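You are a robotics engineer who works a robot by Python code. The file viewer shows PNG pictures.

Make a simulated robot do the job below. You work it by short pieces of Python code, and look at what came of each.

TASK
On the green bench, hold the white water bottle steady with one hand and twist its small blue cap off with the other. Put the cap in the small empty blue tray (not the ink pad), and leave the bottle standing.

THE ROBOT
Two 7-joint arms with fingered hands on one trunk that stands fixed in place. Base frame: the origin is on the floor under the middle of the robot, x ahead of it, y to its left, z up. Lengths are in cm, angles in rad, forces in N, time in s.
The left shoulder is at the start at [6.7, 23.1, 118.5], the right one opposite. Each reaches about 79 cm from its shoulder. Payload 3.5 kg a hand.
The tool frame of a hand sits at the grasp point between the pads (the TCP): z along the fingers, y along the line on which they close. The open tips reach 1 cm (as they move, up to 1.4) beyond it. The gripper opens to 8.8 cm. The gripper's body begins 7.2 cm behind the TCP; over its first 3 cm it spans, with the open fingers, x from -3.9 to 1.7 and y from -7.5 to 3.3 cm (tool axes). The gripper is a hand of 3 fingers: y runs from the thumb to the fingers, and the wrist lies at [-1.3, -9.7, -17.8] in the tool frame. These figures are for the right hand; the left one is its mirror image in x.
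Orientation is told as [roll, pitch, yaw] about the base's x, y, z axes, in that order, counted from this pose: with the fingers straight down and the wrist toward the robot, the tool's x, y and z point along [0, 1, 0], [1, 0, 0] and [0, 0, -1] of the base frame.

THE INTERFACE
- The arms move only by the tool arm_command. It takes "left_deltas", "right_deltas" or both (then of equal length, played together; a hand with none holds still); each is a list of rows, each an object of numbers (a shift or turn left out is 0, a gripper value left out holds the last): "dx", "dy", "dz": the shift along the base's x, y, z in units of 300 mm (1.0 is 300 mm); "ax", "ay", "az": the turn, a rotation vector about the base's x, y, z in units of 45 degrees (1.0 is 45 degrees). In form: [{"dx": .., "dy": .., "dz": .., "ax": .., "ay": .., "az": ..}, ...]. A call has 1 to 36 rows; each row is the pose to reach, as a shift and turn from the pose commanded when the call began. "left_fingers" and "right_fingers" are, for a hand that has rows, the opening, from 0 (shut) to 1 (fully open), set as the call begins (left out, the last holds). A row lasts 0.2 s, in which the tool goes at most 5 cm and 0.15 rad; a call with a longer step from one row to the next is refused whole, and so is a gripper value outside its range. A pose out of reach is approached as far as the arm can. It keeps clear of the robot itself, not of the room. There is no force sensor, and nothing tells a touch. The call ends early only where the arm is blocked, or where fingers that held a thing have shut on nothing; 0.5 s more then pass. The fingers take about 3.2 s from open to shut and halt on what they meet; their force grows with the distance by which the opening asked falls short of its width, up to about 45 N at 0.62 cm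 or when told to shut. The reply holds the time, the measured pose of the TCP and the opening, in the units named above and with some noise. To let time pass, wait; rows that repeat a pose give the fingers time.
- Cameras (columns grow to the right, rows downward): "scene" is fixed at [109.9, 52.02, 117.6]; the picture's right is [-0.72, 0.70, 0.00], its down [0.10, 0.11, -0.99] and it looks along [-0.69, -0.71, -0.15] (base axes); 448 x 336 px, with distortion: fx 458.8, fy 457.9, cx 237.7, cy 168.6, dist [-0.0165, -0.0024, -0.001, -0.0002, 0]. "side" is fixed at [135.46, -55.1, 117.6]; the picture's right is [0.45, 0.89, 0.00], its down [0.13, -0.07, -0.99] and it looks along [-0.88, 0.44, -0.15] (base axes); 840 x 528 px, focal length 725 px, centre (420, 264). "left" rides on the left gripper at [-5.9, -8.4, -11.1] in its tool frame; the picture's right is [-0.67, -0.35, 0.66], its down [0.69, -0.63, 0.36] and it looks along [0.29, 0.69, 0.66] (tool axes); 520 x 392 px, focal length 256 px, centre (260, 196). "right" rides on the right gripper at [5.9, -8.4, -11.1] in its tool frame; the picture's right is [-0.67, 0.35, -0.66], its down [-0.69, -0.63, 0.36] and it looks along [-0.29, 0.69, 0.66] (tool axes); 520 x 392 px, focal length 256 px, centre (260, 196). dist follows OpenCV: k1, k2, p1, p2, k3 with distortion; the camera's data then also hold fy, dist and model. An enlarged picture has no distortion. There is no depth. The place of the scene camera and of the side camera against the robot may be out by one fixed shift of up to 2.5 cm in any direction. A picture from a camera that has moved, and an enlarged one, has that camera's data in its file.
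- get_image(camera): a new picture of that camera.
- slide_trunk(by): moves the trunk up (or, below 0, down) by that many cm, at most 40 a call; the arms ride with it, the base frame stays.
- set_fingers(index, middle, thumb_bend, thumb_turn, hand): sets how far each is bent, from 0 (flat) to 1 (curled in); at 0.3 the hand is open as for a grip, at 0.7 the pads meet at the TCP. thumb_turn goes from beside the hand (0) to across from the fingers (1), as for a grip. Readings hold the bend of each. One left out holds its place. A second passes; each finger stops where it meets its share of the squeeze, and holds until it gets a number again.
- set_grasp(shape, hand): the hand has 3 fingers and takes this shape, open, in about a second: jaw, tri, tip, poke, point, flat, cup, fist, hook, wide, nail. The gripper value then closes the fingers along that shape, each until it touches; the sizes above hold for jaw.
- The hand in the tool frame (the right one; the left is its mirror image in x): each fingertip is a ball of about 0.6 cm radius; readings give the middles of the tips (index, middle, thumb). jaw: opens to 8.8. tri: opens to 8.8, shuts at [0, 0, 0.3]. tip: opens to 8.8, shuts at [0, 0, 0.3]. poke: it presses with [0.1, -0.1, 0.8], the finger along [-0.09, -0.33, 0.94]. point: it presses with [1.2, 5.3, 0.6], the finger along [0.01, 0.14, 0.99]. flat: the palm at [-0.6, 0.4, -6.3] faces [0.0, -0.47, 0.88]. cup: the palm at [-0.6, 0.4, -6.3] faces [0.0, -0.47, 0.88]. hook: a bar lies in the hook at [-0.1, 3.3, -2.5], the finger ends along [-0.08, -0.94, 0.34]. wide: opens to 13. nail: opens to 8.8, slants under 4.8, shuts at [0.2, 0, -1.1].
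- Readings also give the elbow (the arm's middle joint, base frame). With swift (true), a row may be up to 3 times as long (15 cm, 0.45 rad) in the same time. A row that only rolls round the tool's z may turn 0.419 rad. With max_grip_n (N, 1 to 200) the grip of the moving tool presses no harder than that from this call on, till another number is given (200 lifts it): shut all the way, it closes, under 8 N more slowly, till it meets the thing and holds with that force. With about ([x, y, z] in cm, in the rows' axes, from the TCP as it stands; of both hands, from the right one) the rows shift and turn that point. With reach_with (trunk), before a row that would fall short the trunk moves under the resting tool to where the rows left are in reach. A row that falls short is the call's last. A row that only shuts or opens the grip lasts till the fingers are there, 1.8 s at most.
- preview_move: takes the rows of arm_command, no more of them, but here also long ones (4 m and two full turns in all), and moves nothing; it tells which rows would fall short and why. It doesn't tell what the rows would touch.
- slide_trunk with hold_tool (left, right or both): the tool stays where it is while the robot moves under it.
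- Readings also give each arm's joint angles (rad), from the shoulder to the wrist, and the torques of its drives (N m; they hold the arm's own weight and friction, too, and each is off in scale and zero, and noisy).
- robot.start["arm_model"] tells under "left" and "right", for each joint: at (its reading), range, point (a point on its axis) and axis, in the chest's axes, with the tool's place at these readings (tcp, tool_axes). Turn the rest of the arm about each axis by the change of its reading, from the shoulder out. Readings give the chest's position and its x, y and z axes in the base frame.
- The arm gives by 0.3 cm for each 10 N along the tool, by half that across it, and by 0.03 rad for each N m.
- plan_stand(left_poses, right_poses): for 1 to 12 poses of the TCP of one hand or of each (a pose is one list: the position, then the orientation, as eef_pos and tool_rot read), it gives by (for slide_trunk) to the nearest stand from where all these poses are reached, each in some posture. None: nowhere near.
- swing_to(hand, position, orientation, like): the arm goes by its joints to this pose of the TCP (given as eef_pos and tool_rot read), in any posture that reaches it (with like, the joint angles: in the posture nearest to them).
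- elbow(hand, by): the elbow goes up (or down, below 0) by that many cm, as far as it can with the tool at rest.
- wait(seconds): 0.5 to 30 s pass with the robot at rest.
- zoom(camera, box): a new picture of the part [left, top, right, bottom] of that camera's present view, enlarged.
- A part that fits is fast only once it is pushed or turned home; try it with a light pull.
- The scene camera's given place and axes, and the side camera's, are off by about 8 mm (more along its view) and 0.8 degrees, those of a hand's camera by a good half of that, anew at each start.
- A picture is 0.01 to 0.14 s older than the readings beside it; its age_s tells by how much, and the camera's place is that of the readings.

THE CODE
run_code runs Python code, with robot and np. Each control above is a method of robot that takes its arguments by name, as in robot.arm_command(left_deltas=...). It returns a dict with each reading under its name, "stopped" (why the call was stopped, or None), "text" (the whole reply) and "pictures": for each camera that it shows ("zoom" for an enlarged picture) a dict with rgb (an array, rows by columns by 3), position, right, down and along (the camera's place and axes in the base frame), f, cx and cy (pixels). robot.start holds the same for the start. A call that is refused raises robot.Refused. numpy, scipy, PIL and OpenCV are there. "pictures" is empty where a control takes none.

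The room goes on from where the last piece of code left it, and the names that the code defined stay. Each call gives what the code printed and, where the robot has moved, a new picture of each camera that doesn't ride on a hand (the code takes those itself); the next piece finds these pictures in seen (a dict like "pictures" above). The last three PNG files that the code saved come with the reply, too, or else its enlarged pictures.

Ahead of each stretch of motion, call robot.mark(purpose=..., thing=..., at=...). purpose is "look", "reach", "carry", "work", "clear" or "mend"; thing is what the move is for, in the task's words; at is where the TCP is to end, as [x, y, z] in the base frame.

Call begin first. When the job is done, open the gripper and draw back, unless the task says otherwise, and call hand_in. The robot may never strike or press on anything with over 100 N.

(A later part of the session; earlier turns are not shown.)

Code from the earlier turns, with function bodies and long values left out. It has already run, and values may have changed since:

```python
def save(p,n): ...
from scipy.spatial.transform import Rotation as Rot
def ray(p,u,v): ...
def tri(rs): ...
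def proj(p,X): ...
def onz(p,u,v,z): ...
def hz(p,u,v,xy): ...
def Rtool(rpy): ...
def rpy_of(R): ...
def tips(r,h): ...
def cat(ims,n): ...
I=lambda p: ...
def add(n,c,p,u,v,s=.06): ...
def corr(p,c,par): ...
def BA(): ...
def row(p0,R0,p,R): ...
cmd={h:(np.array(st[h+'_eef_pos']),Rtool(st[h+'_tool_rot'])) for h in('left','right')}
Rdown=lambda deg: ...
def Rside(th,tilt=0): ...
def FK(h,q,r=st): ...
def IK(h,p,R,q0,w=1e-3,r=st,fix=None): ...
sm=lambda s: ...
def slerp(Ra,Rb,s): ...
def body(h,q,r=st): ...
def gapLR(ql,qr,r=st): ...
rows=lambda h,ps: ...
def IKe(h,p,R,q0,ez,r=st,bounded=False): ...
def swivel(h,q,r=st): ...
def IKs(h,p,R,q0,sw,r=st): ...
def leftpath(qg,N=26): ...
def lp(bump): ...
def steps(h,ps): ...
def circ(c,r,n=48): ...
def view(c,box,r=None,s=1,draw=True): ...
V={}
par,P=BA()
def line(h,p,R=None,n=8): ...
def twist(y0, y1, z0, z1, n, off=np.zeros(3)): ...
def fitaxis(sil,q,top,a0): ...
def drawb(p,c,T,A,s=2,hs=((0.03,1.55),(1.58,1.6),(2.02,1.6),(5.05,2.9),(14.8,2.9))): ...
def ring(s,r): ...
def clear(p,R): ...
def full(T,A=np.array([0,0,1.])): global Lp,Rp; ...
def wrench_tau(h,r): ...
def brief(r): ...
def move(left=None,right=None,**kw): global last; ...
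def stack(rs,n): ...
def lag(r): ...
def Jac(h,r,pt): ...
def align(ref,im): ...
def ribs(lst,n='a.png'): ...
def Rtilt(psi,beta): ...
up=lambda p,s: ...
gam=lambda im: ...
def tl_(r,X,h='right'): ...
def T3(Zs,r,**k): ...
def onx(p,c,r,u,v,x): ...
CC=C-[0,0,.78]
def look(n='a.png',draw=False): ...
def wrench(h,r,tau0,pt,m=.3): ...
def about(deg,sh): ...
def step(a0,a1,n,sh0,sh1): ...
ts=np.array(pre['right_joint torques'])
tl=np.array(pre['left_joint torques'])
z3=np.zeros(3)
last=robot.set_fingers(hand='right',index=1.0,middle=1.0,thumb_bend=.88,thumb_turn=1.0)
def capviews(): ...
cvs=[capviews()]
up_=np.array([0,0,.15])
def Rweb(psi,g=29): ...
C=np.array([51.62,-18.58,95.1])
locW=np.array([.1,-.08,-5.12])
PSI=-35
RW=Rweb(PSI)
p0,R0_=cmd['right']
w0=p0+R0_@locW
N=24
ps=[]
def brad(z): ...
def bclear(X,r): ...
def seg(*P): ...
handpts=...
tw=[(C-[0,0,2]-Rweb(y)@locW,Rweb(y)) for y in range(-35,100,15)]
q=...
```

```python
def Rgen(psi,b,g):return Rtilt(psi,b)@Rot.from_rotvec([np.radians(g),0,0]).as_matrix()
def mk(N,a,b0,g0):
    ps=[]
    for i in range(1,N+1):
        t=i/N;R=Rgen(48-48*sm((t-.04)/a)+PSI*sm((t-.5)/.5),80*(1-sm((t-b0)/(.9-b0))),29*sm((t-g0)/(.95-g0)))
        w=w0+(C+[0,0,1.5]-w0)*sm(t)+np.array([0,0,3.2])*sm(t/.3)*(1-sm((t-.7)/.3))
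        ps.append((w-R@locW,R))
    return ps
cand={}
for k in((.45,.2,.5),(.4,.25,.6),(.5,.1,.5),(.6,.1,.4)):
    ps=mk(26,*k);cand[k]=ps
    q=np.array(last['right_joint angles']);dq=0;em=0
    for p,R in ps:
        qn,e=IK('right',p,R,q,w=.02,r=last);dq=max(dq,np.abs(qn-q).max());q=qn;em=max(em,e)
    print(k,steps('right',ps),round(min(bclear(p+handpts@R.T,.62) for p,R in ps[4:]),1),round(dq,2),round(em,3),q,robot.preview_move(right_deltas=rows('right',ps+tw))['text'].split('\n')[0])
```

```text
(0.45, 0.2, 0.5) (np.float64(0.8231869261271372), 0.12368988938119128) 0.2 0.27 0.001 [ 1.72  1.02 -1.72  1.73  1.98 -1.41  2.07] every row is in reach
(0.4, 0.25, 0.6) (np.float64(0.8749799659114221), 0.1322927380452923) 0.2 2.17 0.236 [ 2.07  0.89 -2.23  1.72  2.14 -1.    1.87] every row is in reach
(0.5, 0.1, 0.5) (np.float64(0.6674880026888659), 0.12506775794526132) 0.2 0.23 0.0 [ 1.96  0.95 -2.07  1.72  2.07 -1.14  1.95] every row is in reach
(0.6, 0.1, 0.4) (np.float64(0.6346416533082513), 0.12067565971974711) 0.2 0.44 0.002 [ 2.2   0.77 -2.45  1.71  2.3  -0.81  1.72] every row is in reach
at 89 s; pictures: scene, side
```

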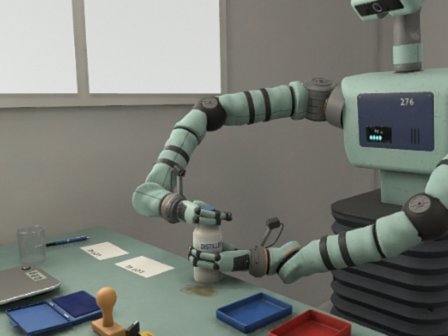

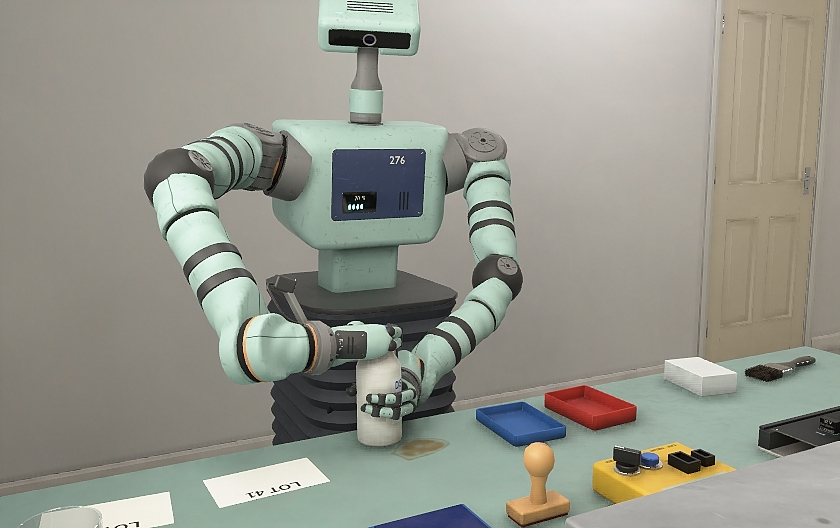

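```python
ps=cand[(.5,.1,.5)];bk=-R0_[:,2]*[1,1,0]*.5
ps=[(p+bk*sm((i+1)/3)*(1-sm((i-6)/8)),R) for i,(p,R) in enumerate(ps)]
robot.mark(purpose='mend',thing='small blue cap',at=[float(v) for v in ps[-1][0]])
last=robot.set_fingers(hand='right',index=0.0,middle=0.0,thumb_bend=.62,thumb_turn=1.0);brief(last);print(last['right_bend'])
if max(last['right_bend'][:2])<.45:
    move(right=ps);print(last['right_bend'],tl_(last,C))
look(draw=True)
```

```text
left [52.43, -21.45, 86.36] [-1.751, 0.066, 0.289] 3.01 [[-0.57, 1.89, -0.02], [0.88, 1.42, 0.0], [-0.3, -1.83, -0.15]] [8.73, -0.88, 1.79, 0.96, 0.33, 0.51, -0.06]
right [48.12, -15.52, 93.11] [1.4, 0.007, 0.835] 0.0 [[0.45, -0.4, -0.32], [-0.74, 1.57, -0.69], [-0.15, 0.35, -0.48]] [16.06, 5.41, 4.04, -1.18, 0.12, 0.89, -0.11]
[1.447, 0.895, -2.028, 1.086, -0.052, 1.635, 1.813] 90.5 None
[0.76, 0.7, 0.74, 1.0]
at 90 s; pictures: scene, side, a.png
```

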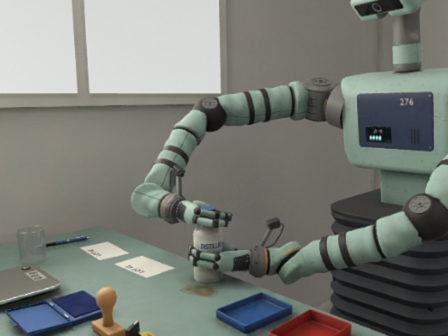

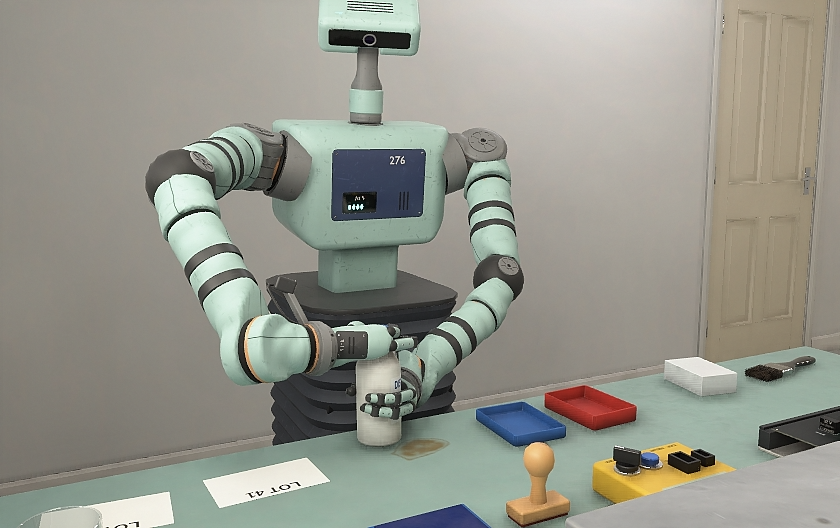

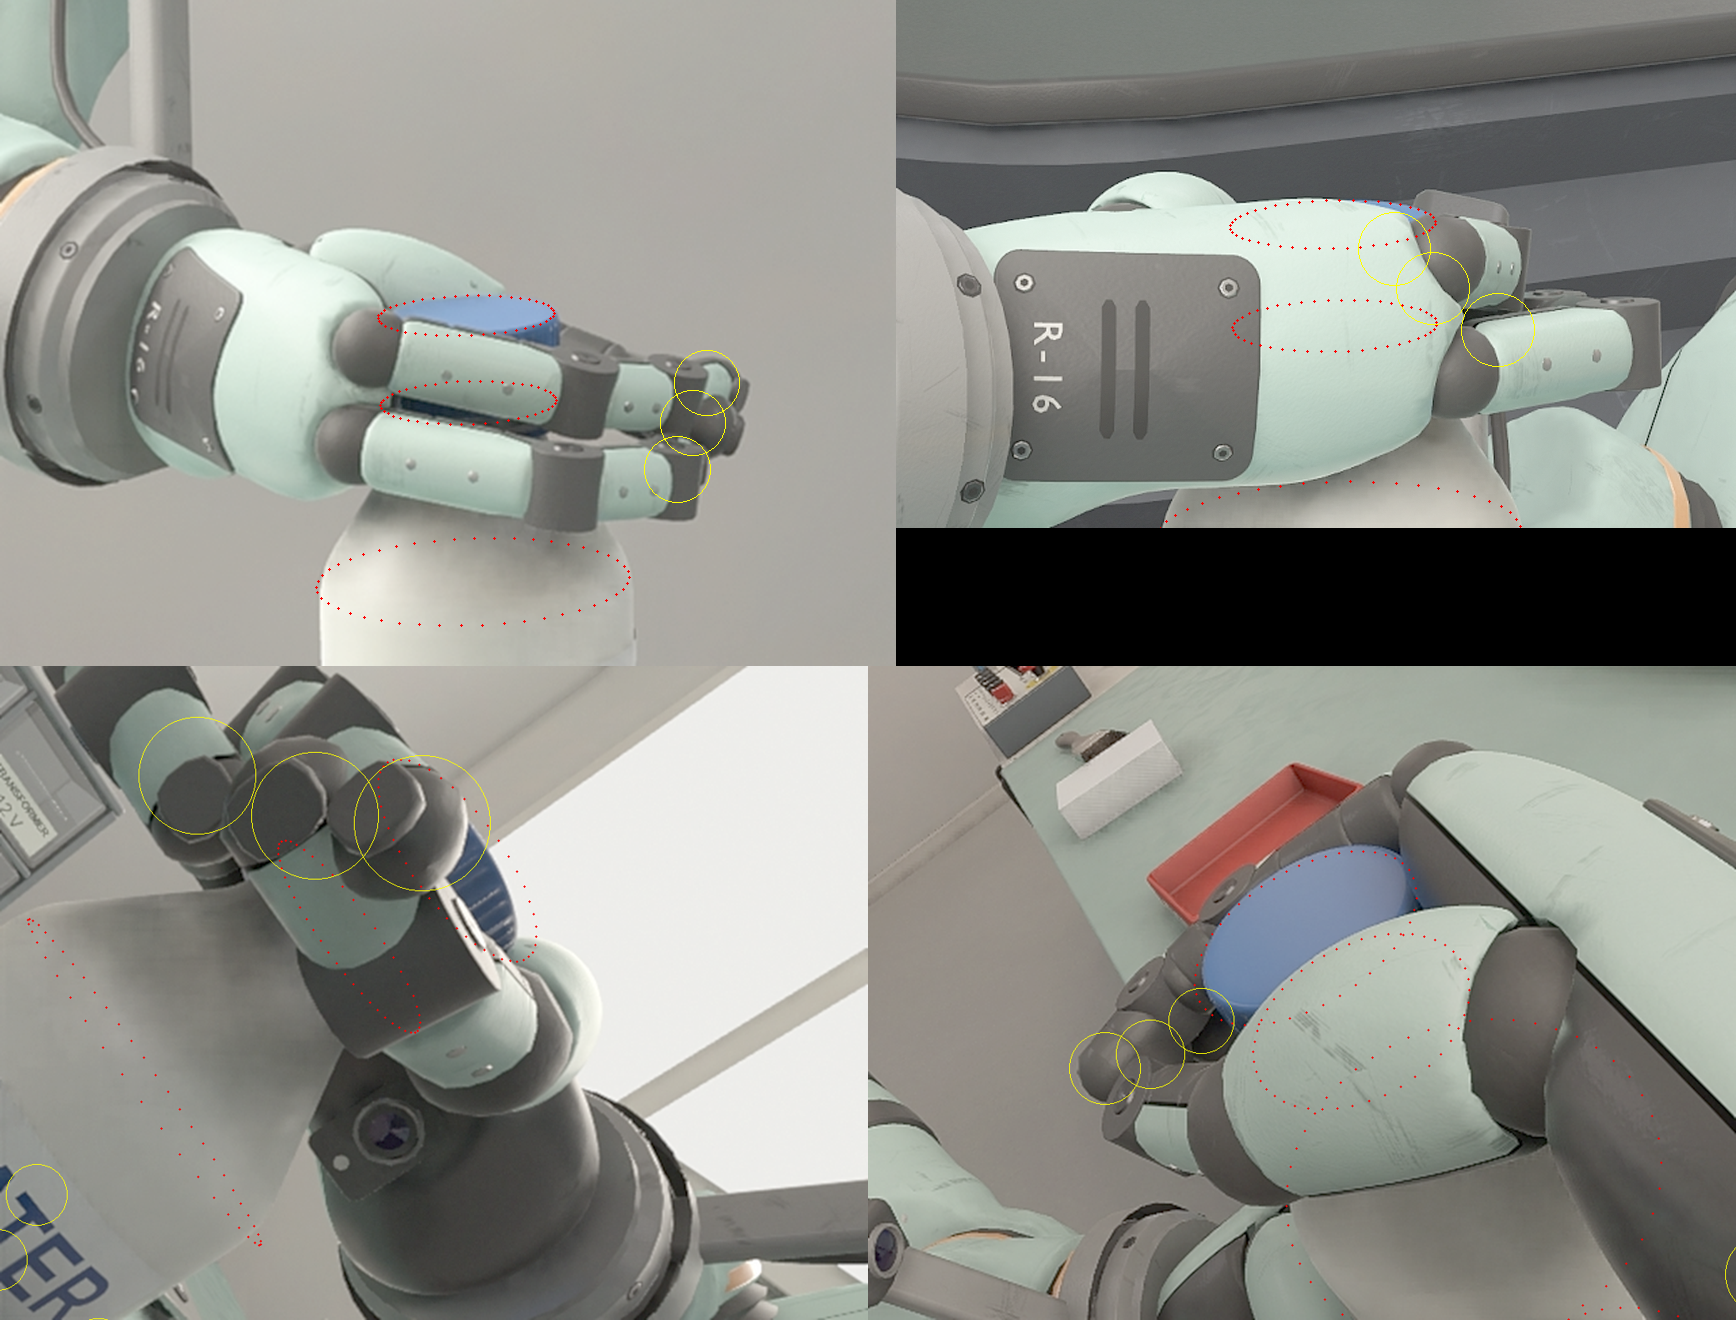

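```python
last=robot.wait(seconds=1.0);brief(last);print(last['right_bend'])
```

```text
left [52.42, -21.46, 86.37] [-1.751, 0.065, 0.289] 3.01 [[-0.57, 1.89, -0.02], [0.88, 1.42, 0.0], [-0.3, -1.83, -0.15]] [8.61, -0.8, 1.89, 1.12, 0.34, 0.54, -0.06]
right [48.12, -15.52, 93.11] [1.398, 0.007, 0.835] 0.0 [[0.27, -0.38, -0.26], [-0.36, 4.69, -0.18], [-0.15, 0.35, -0.48]] [16.1, 6.28, 3.87, -1.36, 0.16, 0.8, -0.12]
[1.449, 0.895, -2.028, 1.086, -0.054, 1.637, 1.813] 91.5 None
[0.75, 0.33, 0.74, 1.0]
at 91 s; pictures: scene, side
```

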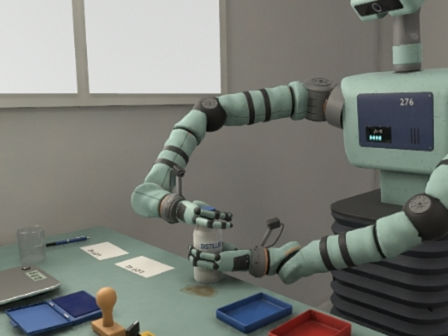

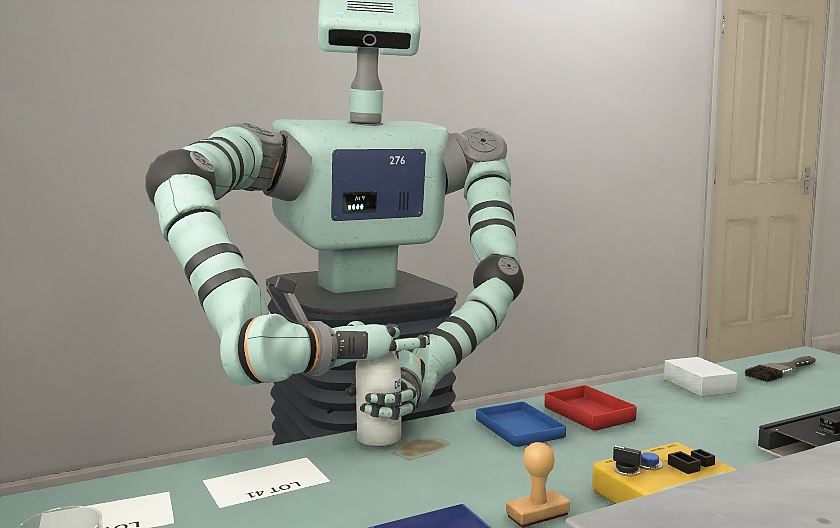

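```python
last=robot.set_grasp(hand='right',shape='wide');brief(last);print(last['right_bend'])
if max(last['right_bend'][:3])<.55:
    move(right=ps);print(last['right_bend'],tl_(last,C))
look(draw=True)
```

```text
left [52.43, -21.46, 86.36] [-1.751, 0.067, 0.286] 3.01 [[-0.57, 1.89, -0.02], [0.88, 1.42, 0.0], [-0.3, -1.83, -0.15]] [8.64, -0.54, 1.73, 1.27, 0.23, 0.44, -0.1]
right [48.11, -15.52, 93.11] [1.398, 0.007, 0.835] 12.74 [[0.58, 6.98, -1.08], [-0.84, 7.07, -1.12], [-0.13, -6.99, -1.13]] [16.01, 6.14, 3.94, -1.29, 0.23, 0.7, -0.1]
[1.449, 0.895, -2.028, 1.086, -0.054, 1.635, 1.813] 92.4 None
[0.13, 0.15, 0.0, 1.0]
left [52.45, -21.46, 86.35] [-1.751, 0.069, 0.287] 3.01 [[-0.59, 1.86, 0.0], [0.88, 1.42, 0.0], [-0.3, -1.83, -0.15]] [8.3, -0.41, 1.87, 1.56, 0.12, 0.26, -0.08]
right [49.53, -17.3, 92.18] [-0.006, 0.508, -0.609] 12.95 [[0.48, 7.0, -1.32], [-0.84, 7.07, -1.12], [-0.03, -7.09, -1.28]] [15.06, 4.59, 5.06, -1.68, -0.12, 0.12, 0.03]
[1.904, 0.981, -1.972, 1.733, 2.049, -1.225, 1.993] 98.0 None
[0.13, 0.15, 0.0, 1.0] [ 0.12  0.72 -3.74]
at 98 s; pictures: scene, side, a.png
```

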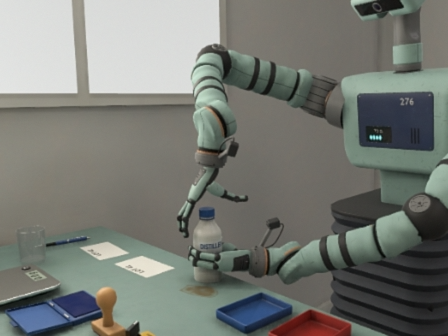

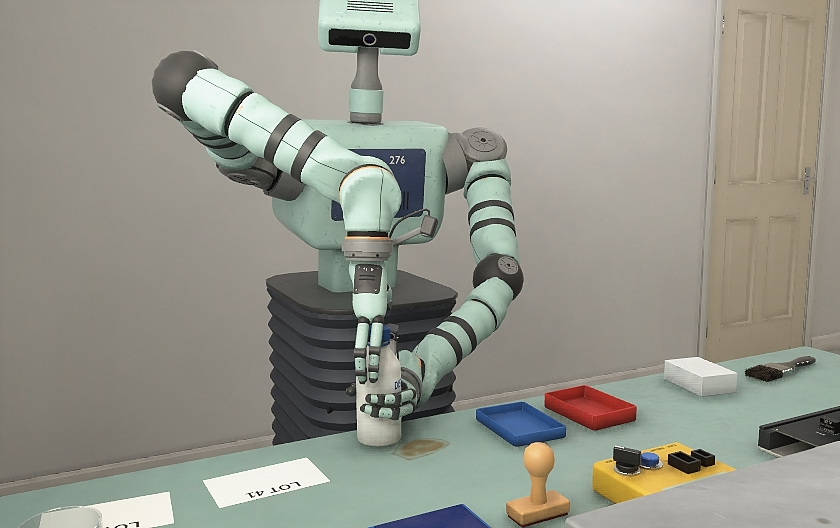

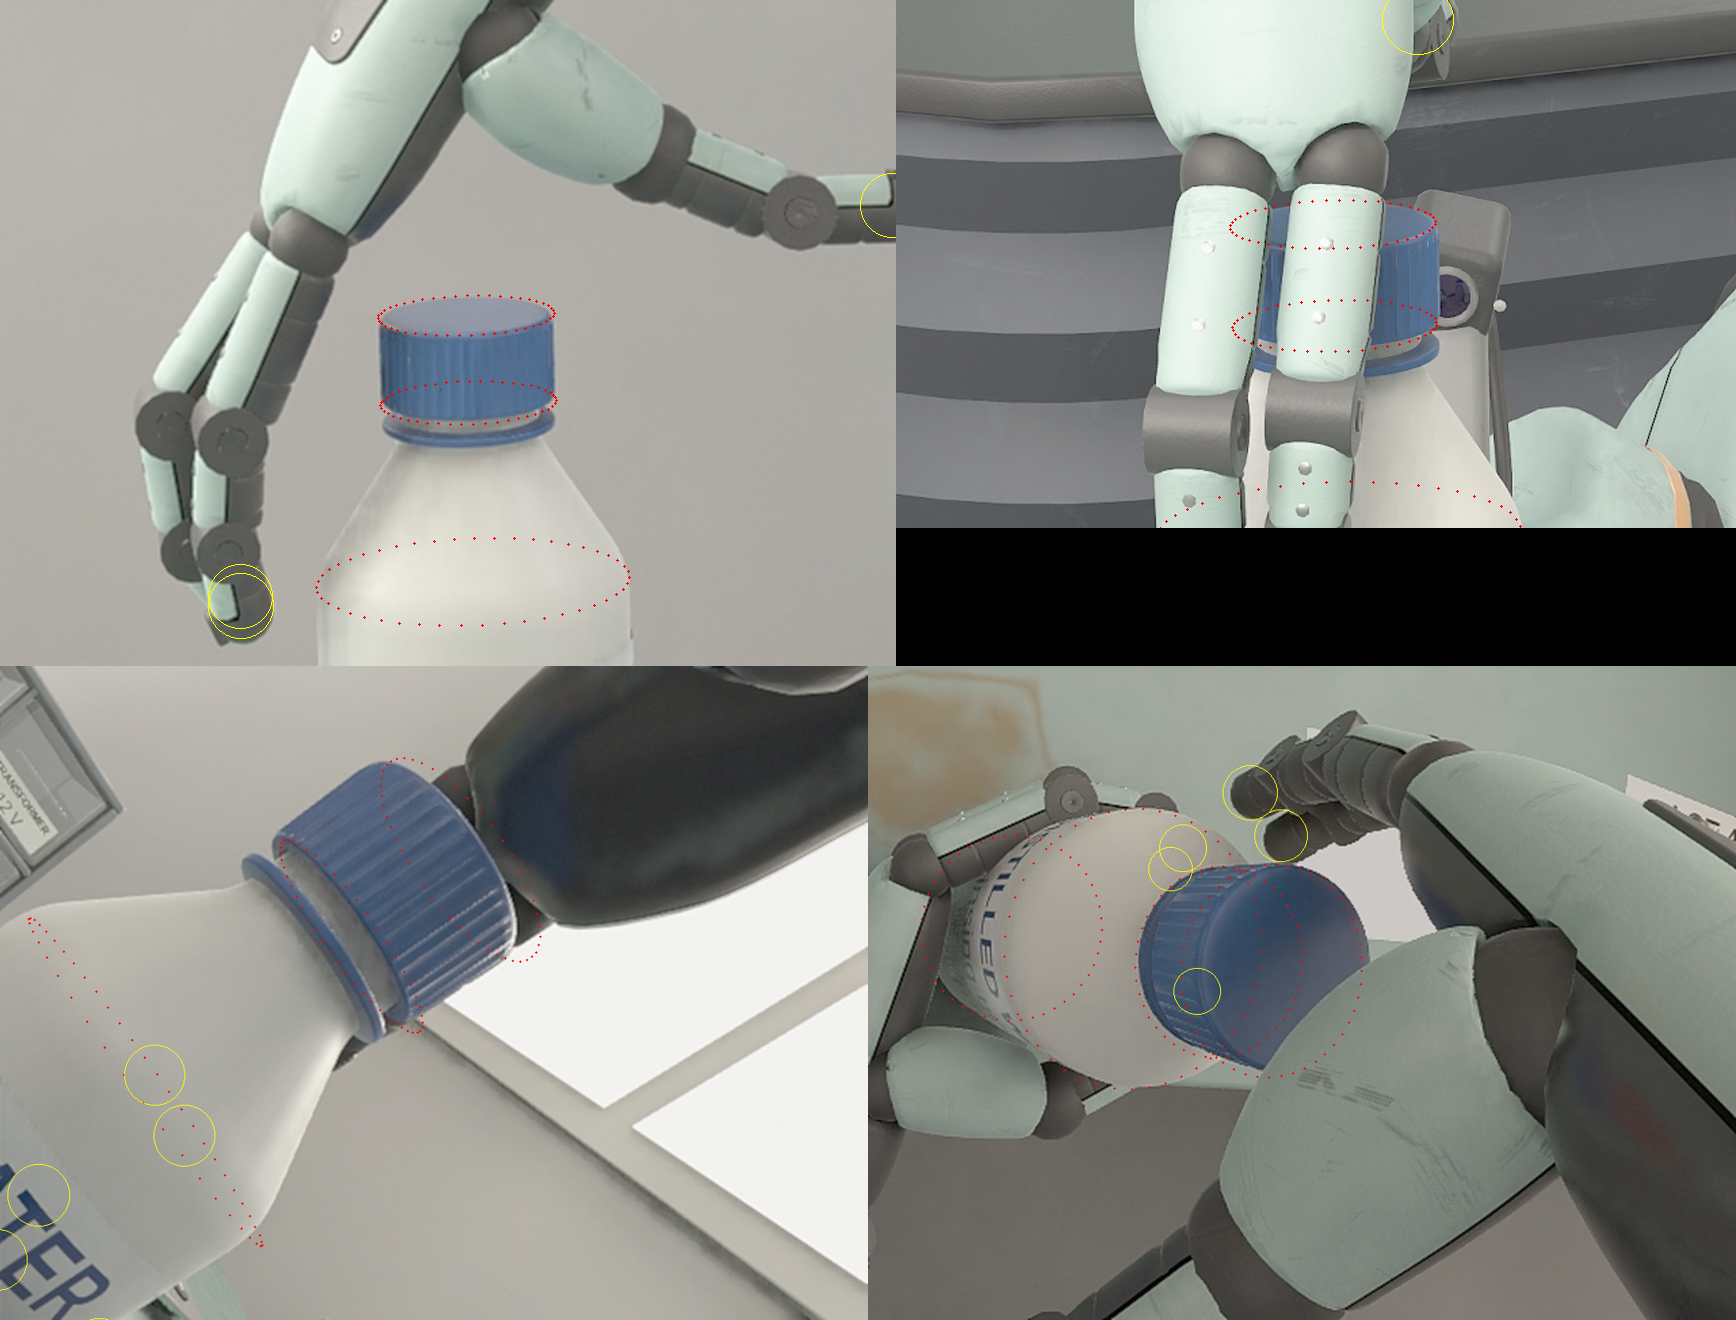

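```python
import inspect
print(last['text'][:3000])
look()
```

```text
time_s: 98.0
left_eef_pos: [52.45, -21.46, 86.35]
left_tool_rot: [-1.751, 0.069, 0.287]
left_finger_gap: 3.01
left_shape: jaw
left_bend: [0.6, 0.66, 0.58, 0.99]
left_fingertips: [[-0.59, 1.86, 0.0], [0.88, 1.42, 0.0], [-0.3, -1.83, -0.15]]
left_joint angles: [0.941, -0.054, -1.321, 0.89, -1.157, -0.855, -2.049]
left_joint torques: [8.3, -0.41, 1.87, 1.56, 0.12, 0.26, -0.08]
left_elbow: [26.69, 15.88, 95.05]
right_eef_pos: [49.53, -17.3, 92.18]
right_tool_rot: [-0.006, 0.508, -0.609]
right_finger_gap: 12.95
right_shape: wide
right_bend: [0.13, 0.15, 0.0, 1.0]
right_fingertips: [[0.48, 7.0, -1.32], [-0.84, 7.07, -1.12], [-0.03, -7.09, -1.28]]
right_joint angles: [1.904, 0.981, -1.972, 1.733, 2.049, -1.225, 1.993]
right_joint torques: [15.06, 4.59, 5.06, -1.68, -0.12, 0.12, 0.03]
right_elbow: [32.26, -37.38, 126.57]
right joints allow a turn about the tool's z of: [1.047, -2.443]
trunk travel left (down, up): [-23.6, 21.8]
chest position: [1.11, -0.04, 116.1]
chest axes: [[0.9917, 0.0001, -0.1288], [0.0, 1.0, 0.0009], [0.1288, -0.0009, 0.9917]]
at 98 s; pictures: a.png
```

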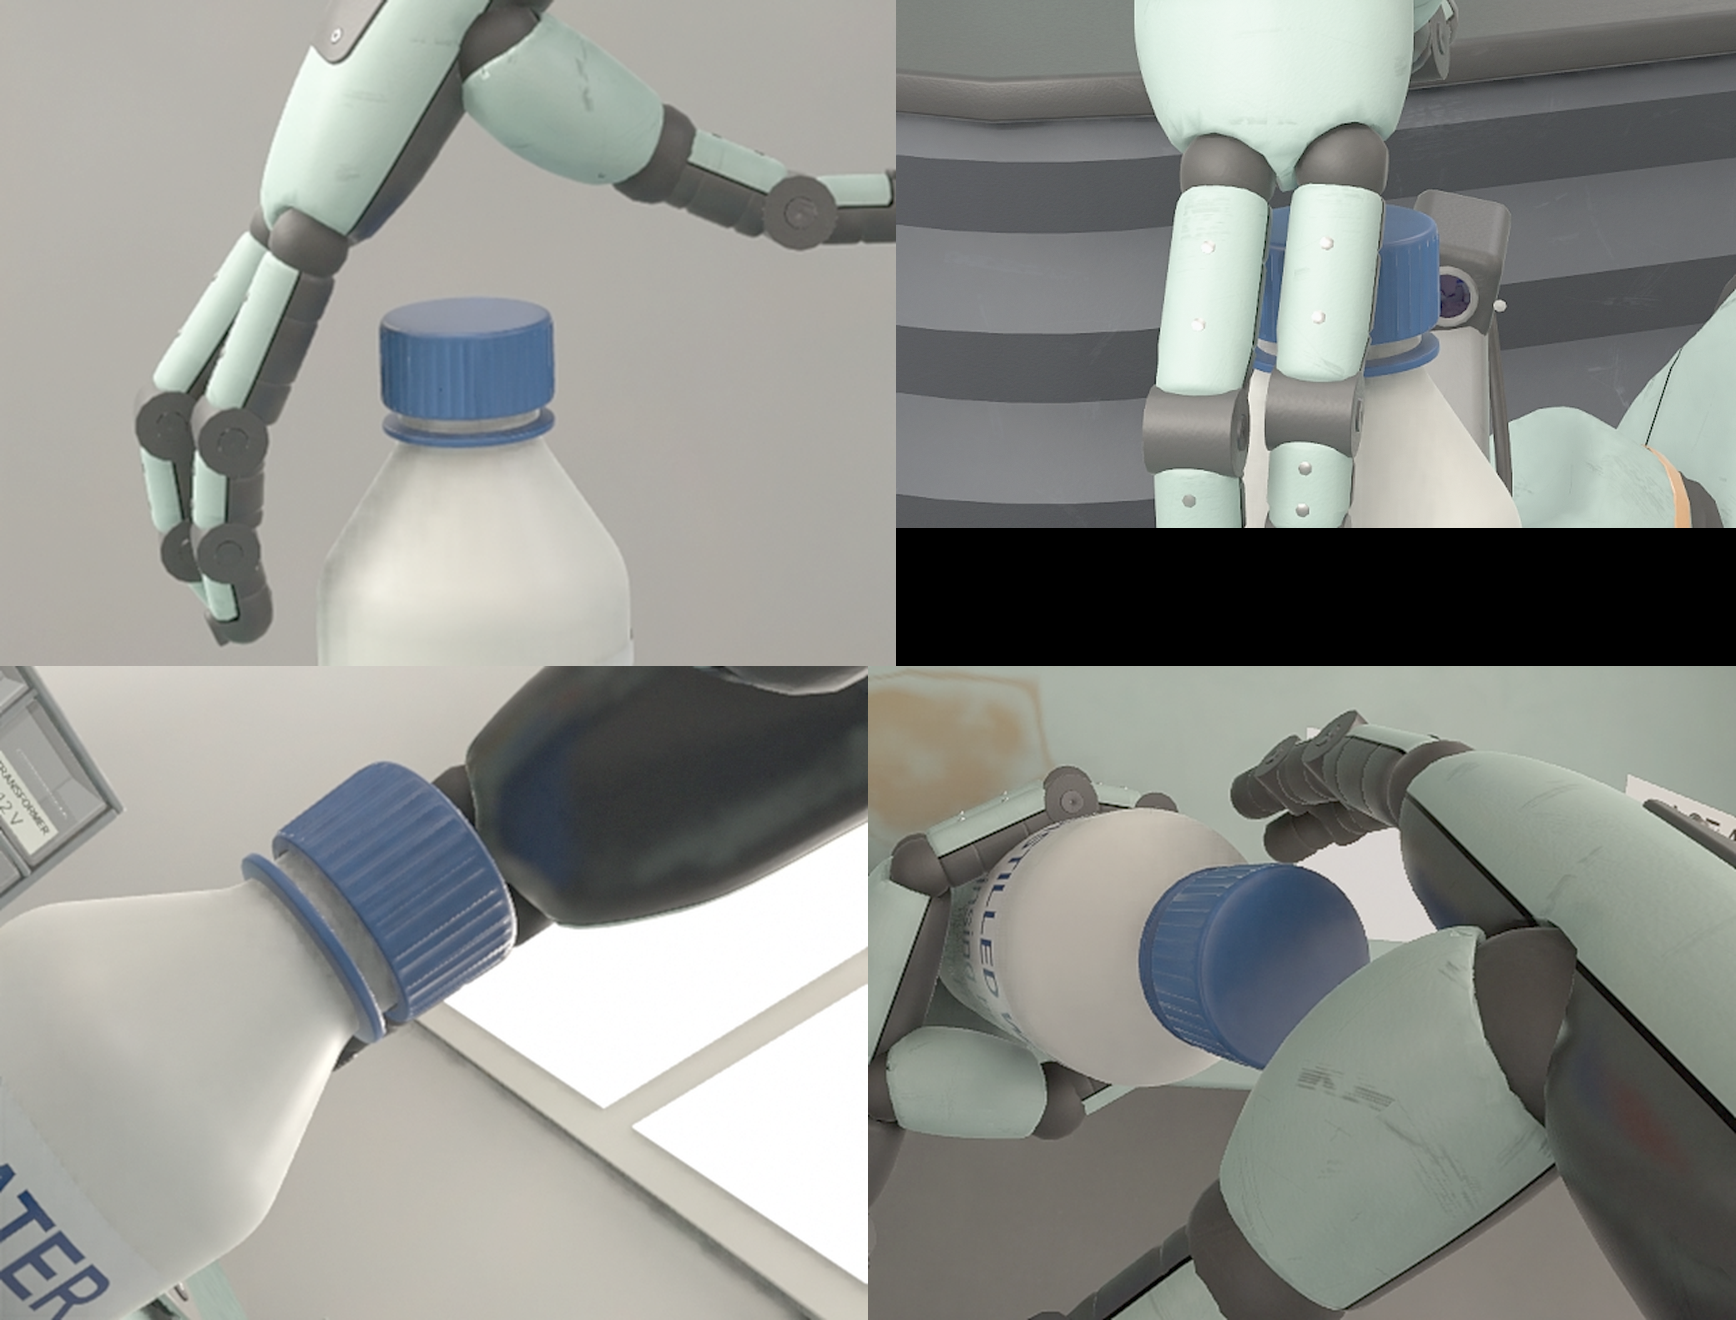

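```python
robot.mark(purpose='reach',thing='small blue cap',at=[49.5,-17.3,91.0])
last=robot.set_fingers(index=0.1,middle=0.1,thumb_bend=0.66,thumb_turn=1,hand='right');brief(last);print(last['right_bend'])
look()
```

```text
left [52.45, -21.46, 86.35] [-1.751, 0.069, 0.287] 3.01 [[-0.59, 1.86, 0.0], [0.88, 1.42, 0.0], [-0.3, -1.83, -0.15]] [8.5, -0.79, 1.81, 1.4, 0.15, 0.31, -0.13]
right [49.52, -17.31, 92.18] [-0.006, 0.508, -0.609] 7.54 [[0.89, 7.21, -1.22], [-0.84, 7.72, -0.51], [-0.07, -1.62, 0.41]] [15.57, 3.95, 5.33, -1.98, -0.1, 0.01, -0.04]
[1.904, 0.983, -1.972, 1.733, 2.047, -1.225, 1.993] 99.0 None
[0.1, 0.1, 0.8, 1.0]
at 99 s; pictures: scene, side, a.png
```

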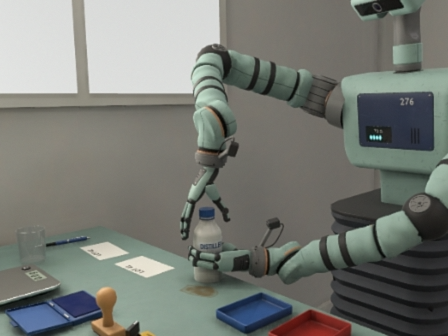

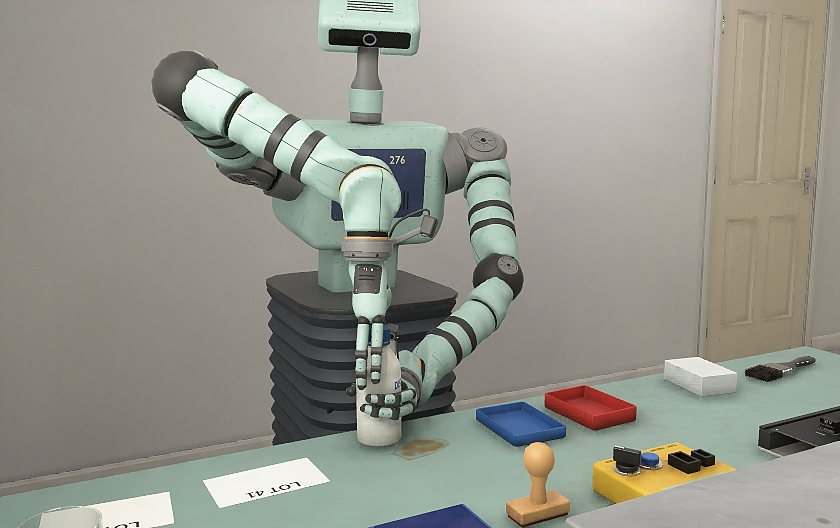

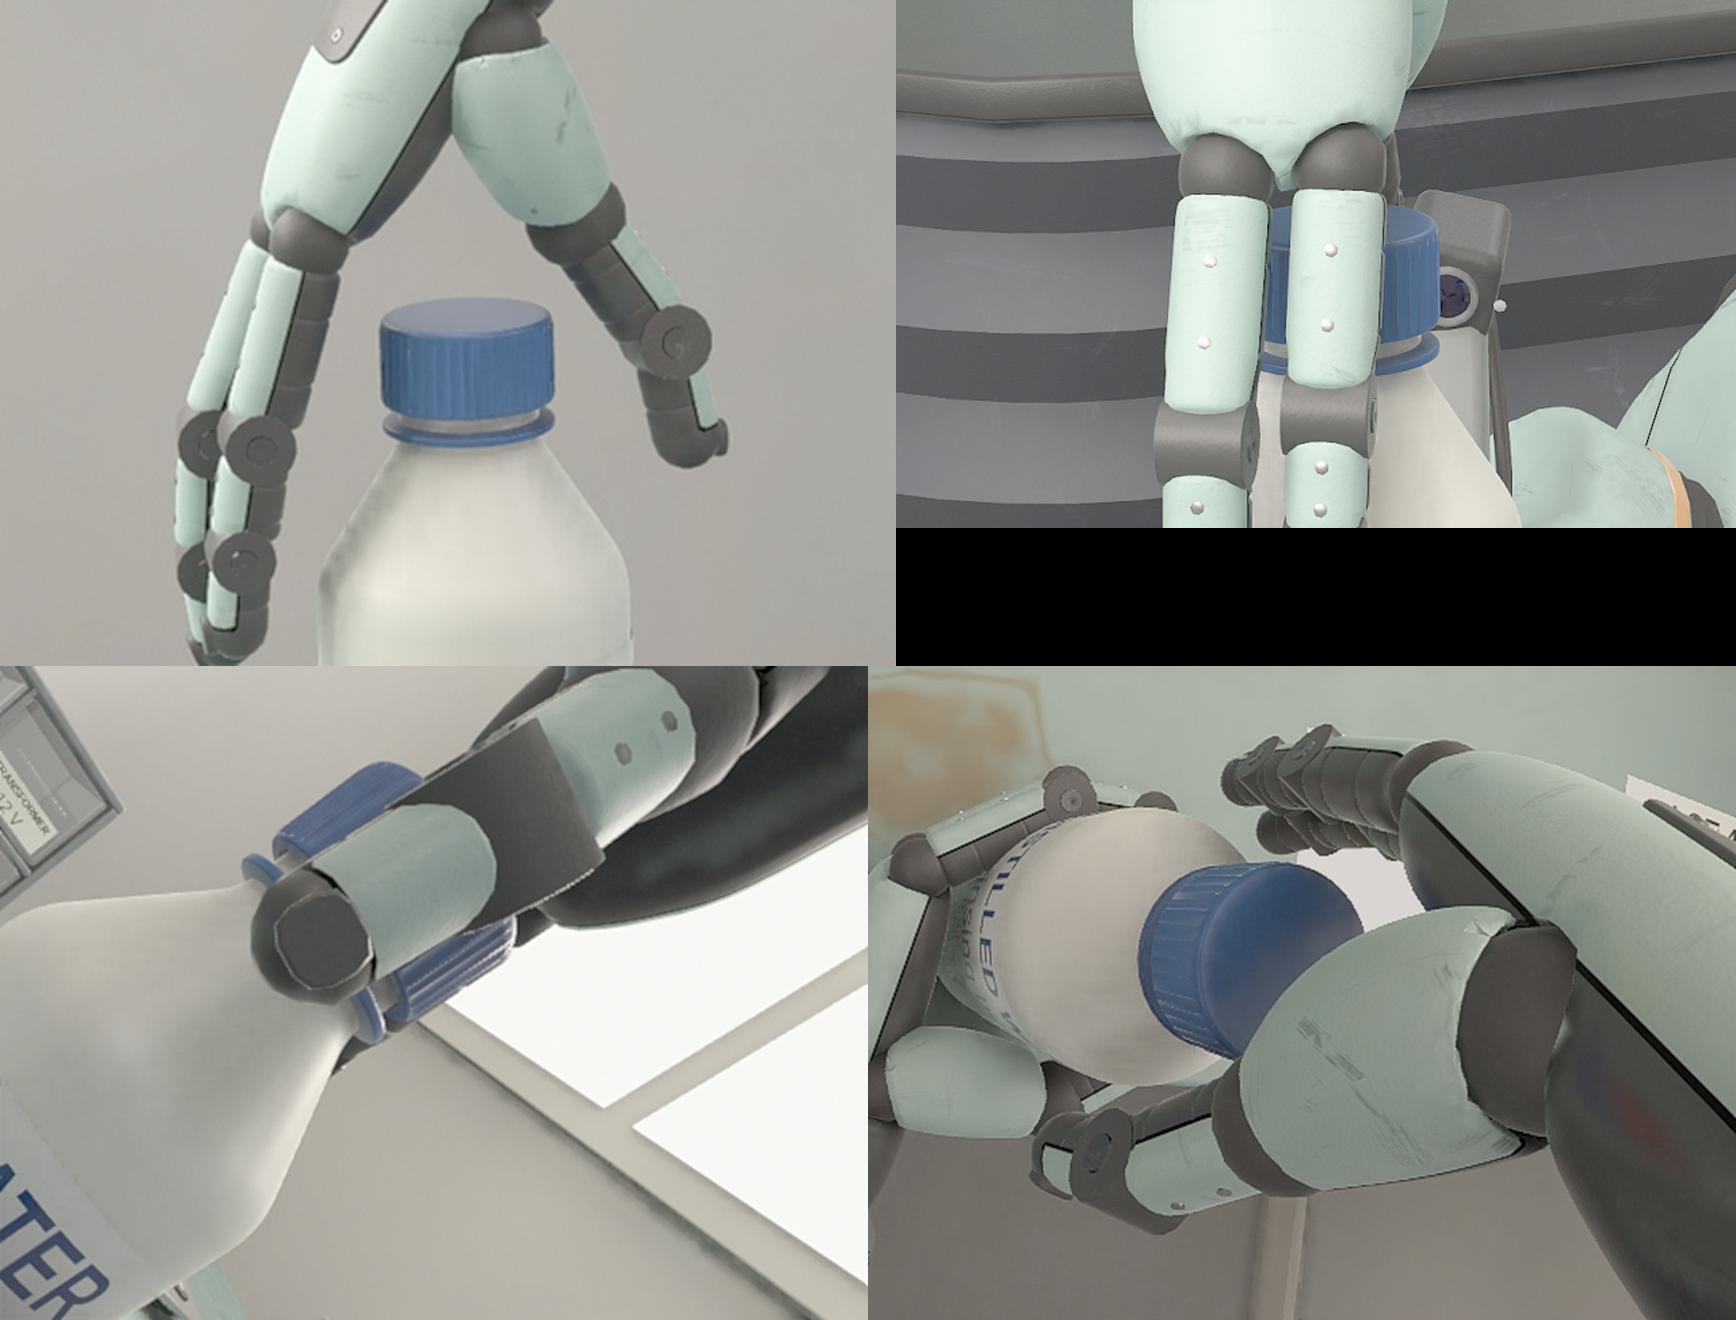

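```python
Q={k:corr(V[k],k,par) for k in V}
k=520/868
pts={'thumbball':[('scene',578/2,222/2),('right',425*k,450*k)],
     'idxball':[('scene',309/2,243/2),('side',1342-896,170),('right',(1445-868)*k,(790-666)*k)],
     'midball':[('scene',288/2,235/2),('side',1228-896,180)]}
B={}
for n,l in pts.items():
    X,e=tri([ray(Q[c],u,v) for c,u,v in l]);B[n]=X
    print(n,X.round(2),tl_(last,X).round(2),(Rdown(-35).T@(X-C)).round(2),e)
look(draw=True)
```

```text
thumbball [ 49.67 -17.9   96.7 ] [-0.42 -1.8  -4.17] [-0.56 -1.99 -1.6 ] [array([ 0.12, -0.12,  0.06]), array([-0.12,  0.12, -0.06])]
idxball [ 54.44 -19.7   96.78] [ 0.81  2.49 -6.65] [ 0.7   2.96 -1.68] [array([ 0.06, -0.05,  0.03]), array([-0.06, -0.08,  0.09]), array([-0.  ,  0.13, -0.12])]
midball [ 53.69 -21.18  96.55] [-0.83  2.8  -6.55] [-0.94  3.19 -1.45] [array([ 0.  ,  0.  , -0.01]), array([-0.  , -0.  ,  0.01])]
at 99 s; pictures: a.png
```

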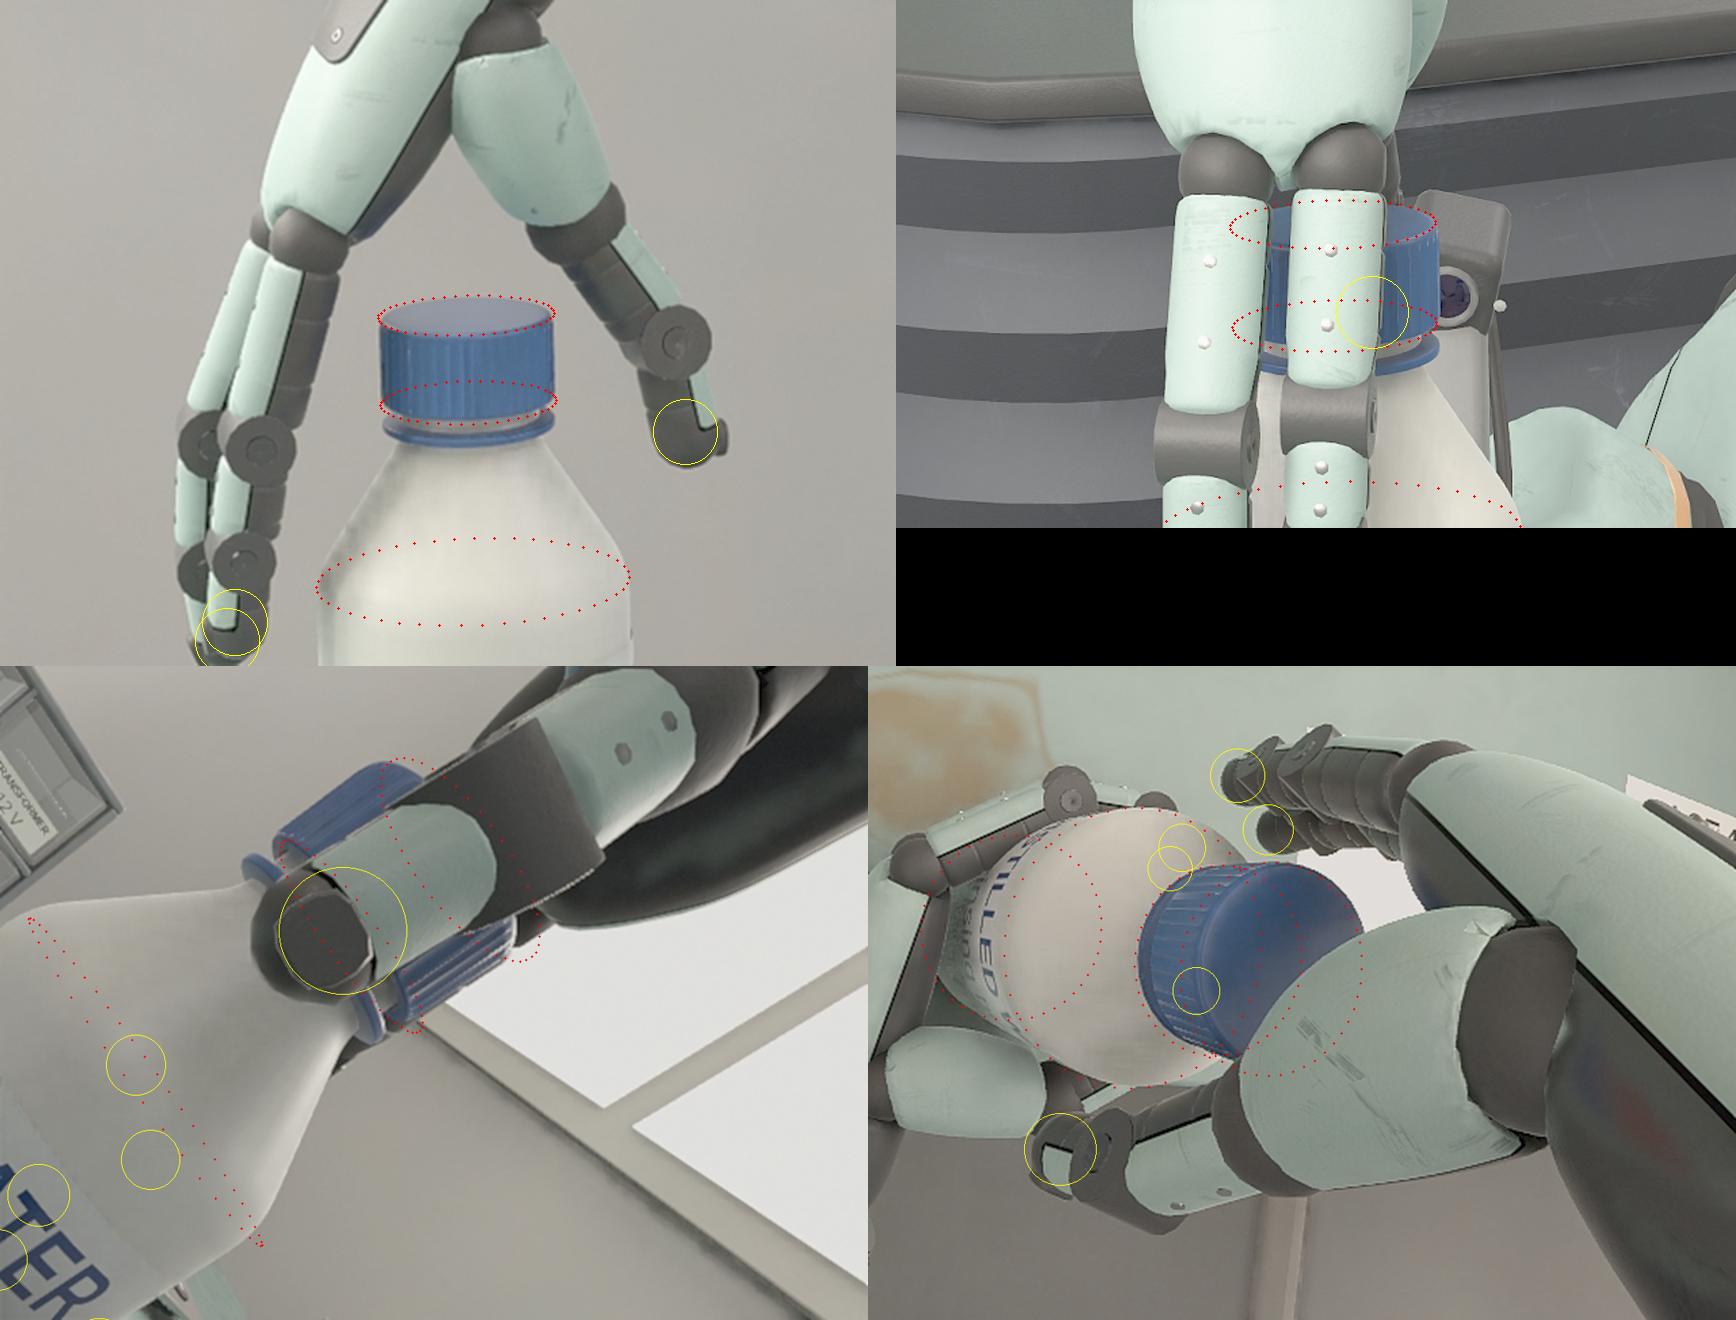

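```python
last=robot.set_fingers(thumb_bend=0.73,hand='right');brief(last);print(last['right_bend'])
p,R=cmd['right'];print(p)
p1=p+Rdown(-35)@np.array([.3,-.95,.7])
move(right=line('right',p1,n=3));print(last['right_bend'])
tau0=np.array(last['right_joint torques']);tau0L=np.array(last['left_joint torques'])
look()
```

```text
left [52.45, -21.46, 86.35] [-1.751, 0.069, 0.287] 3.01 [[-0.59, 1.86, 0.0], [0.88, 1.42, 0.0], [-0.3, -1.83, -0.15]] [8.42, -0.89, 1.83, 1.43, 0.14, 0.3, -0.12]
right [49.52, -17.31, 92.18] [-0.006, 0.508, -0.609] 6.04 [[0.89, 7.21, -1.22], [-0.92, 7.66, -0.67], [0.18, -0.22, -0.07]] [15.27, 3.87, 5.12, -1.9, -0.12, 0.02, -0.02]
[1.904, 0.983, -1.972, 1.733, 2.047, -1.225, 1.993] 100.1 None
[0.1, 0.1, 0.8, 1.0]
[ 49.59 -17.28  92.08]
left [52.45, -21.46, 86.35] [-1.751, 0.069, 0.287] 3.01 [[-0.59, 1.86, 0.0], [0.88, 1.42, 0.0], [-0.3, -1.83, -0.15]] [8.41, -0.84, 1.71, 1.45, 0.14, 0.28, -0.09]
right [49.0, -16.42, 91.49] [-0.006, 0.508, -0.609] 6.05 [[0.89, 7.21, -1.22], [-0.92, 7.66, -0.67], [0.07, -0.25, 0.09]] [15.35, 4.22, 5.2, -1.63, -0.1, 0.06, -0.03]
[1.901, 0.96, -1.976, 1.749, 2.026, -1.211, 2.028] 101.0 None
[0.1, 0.1, 0.74, 1.0]
at 101 s; pictures: scene, side, a.png
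```

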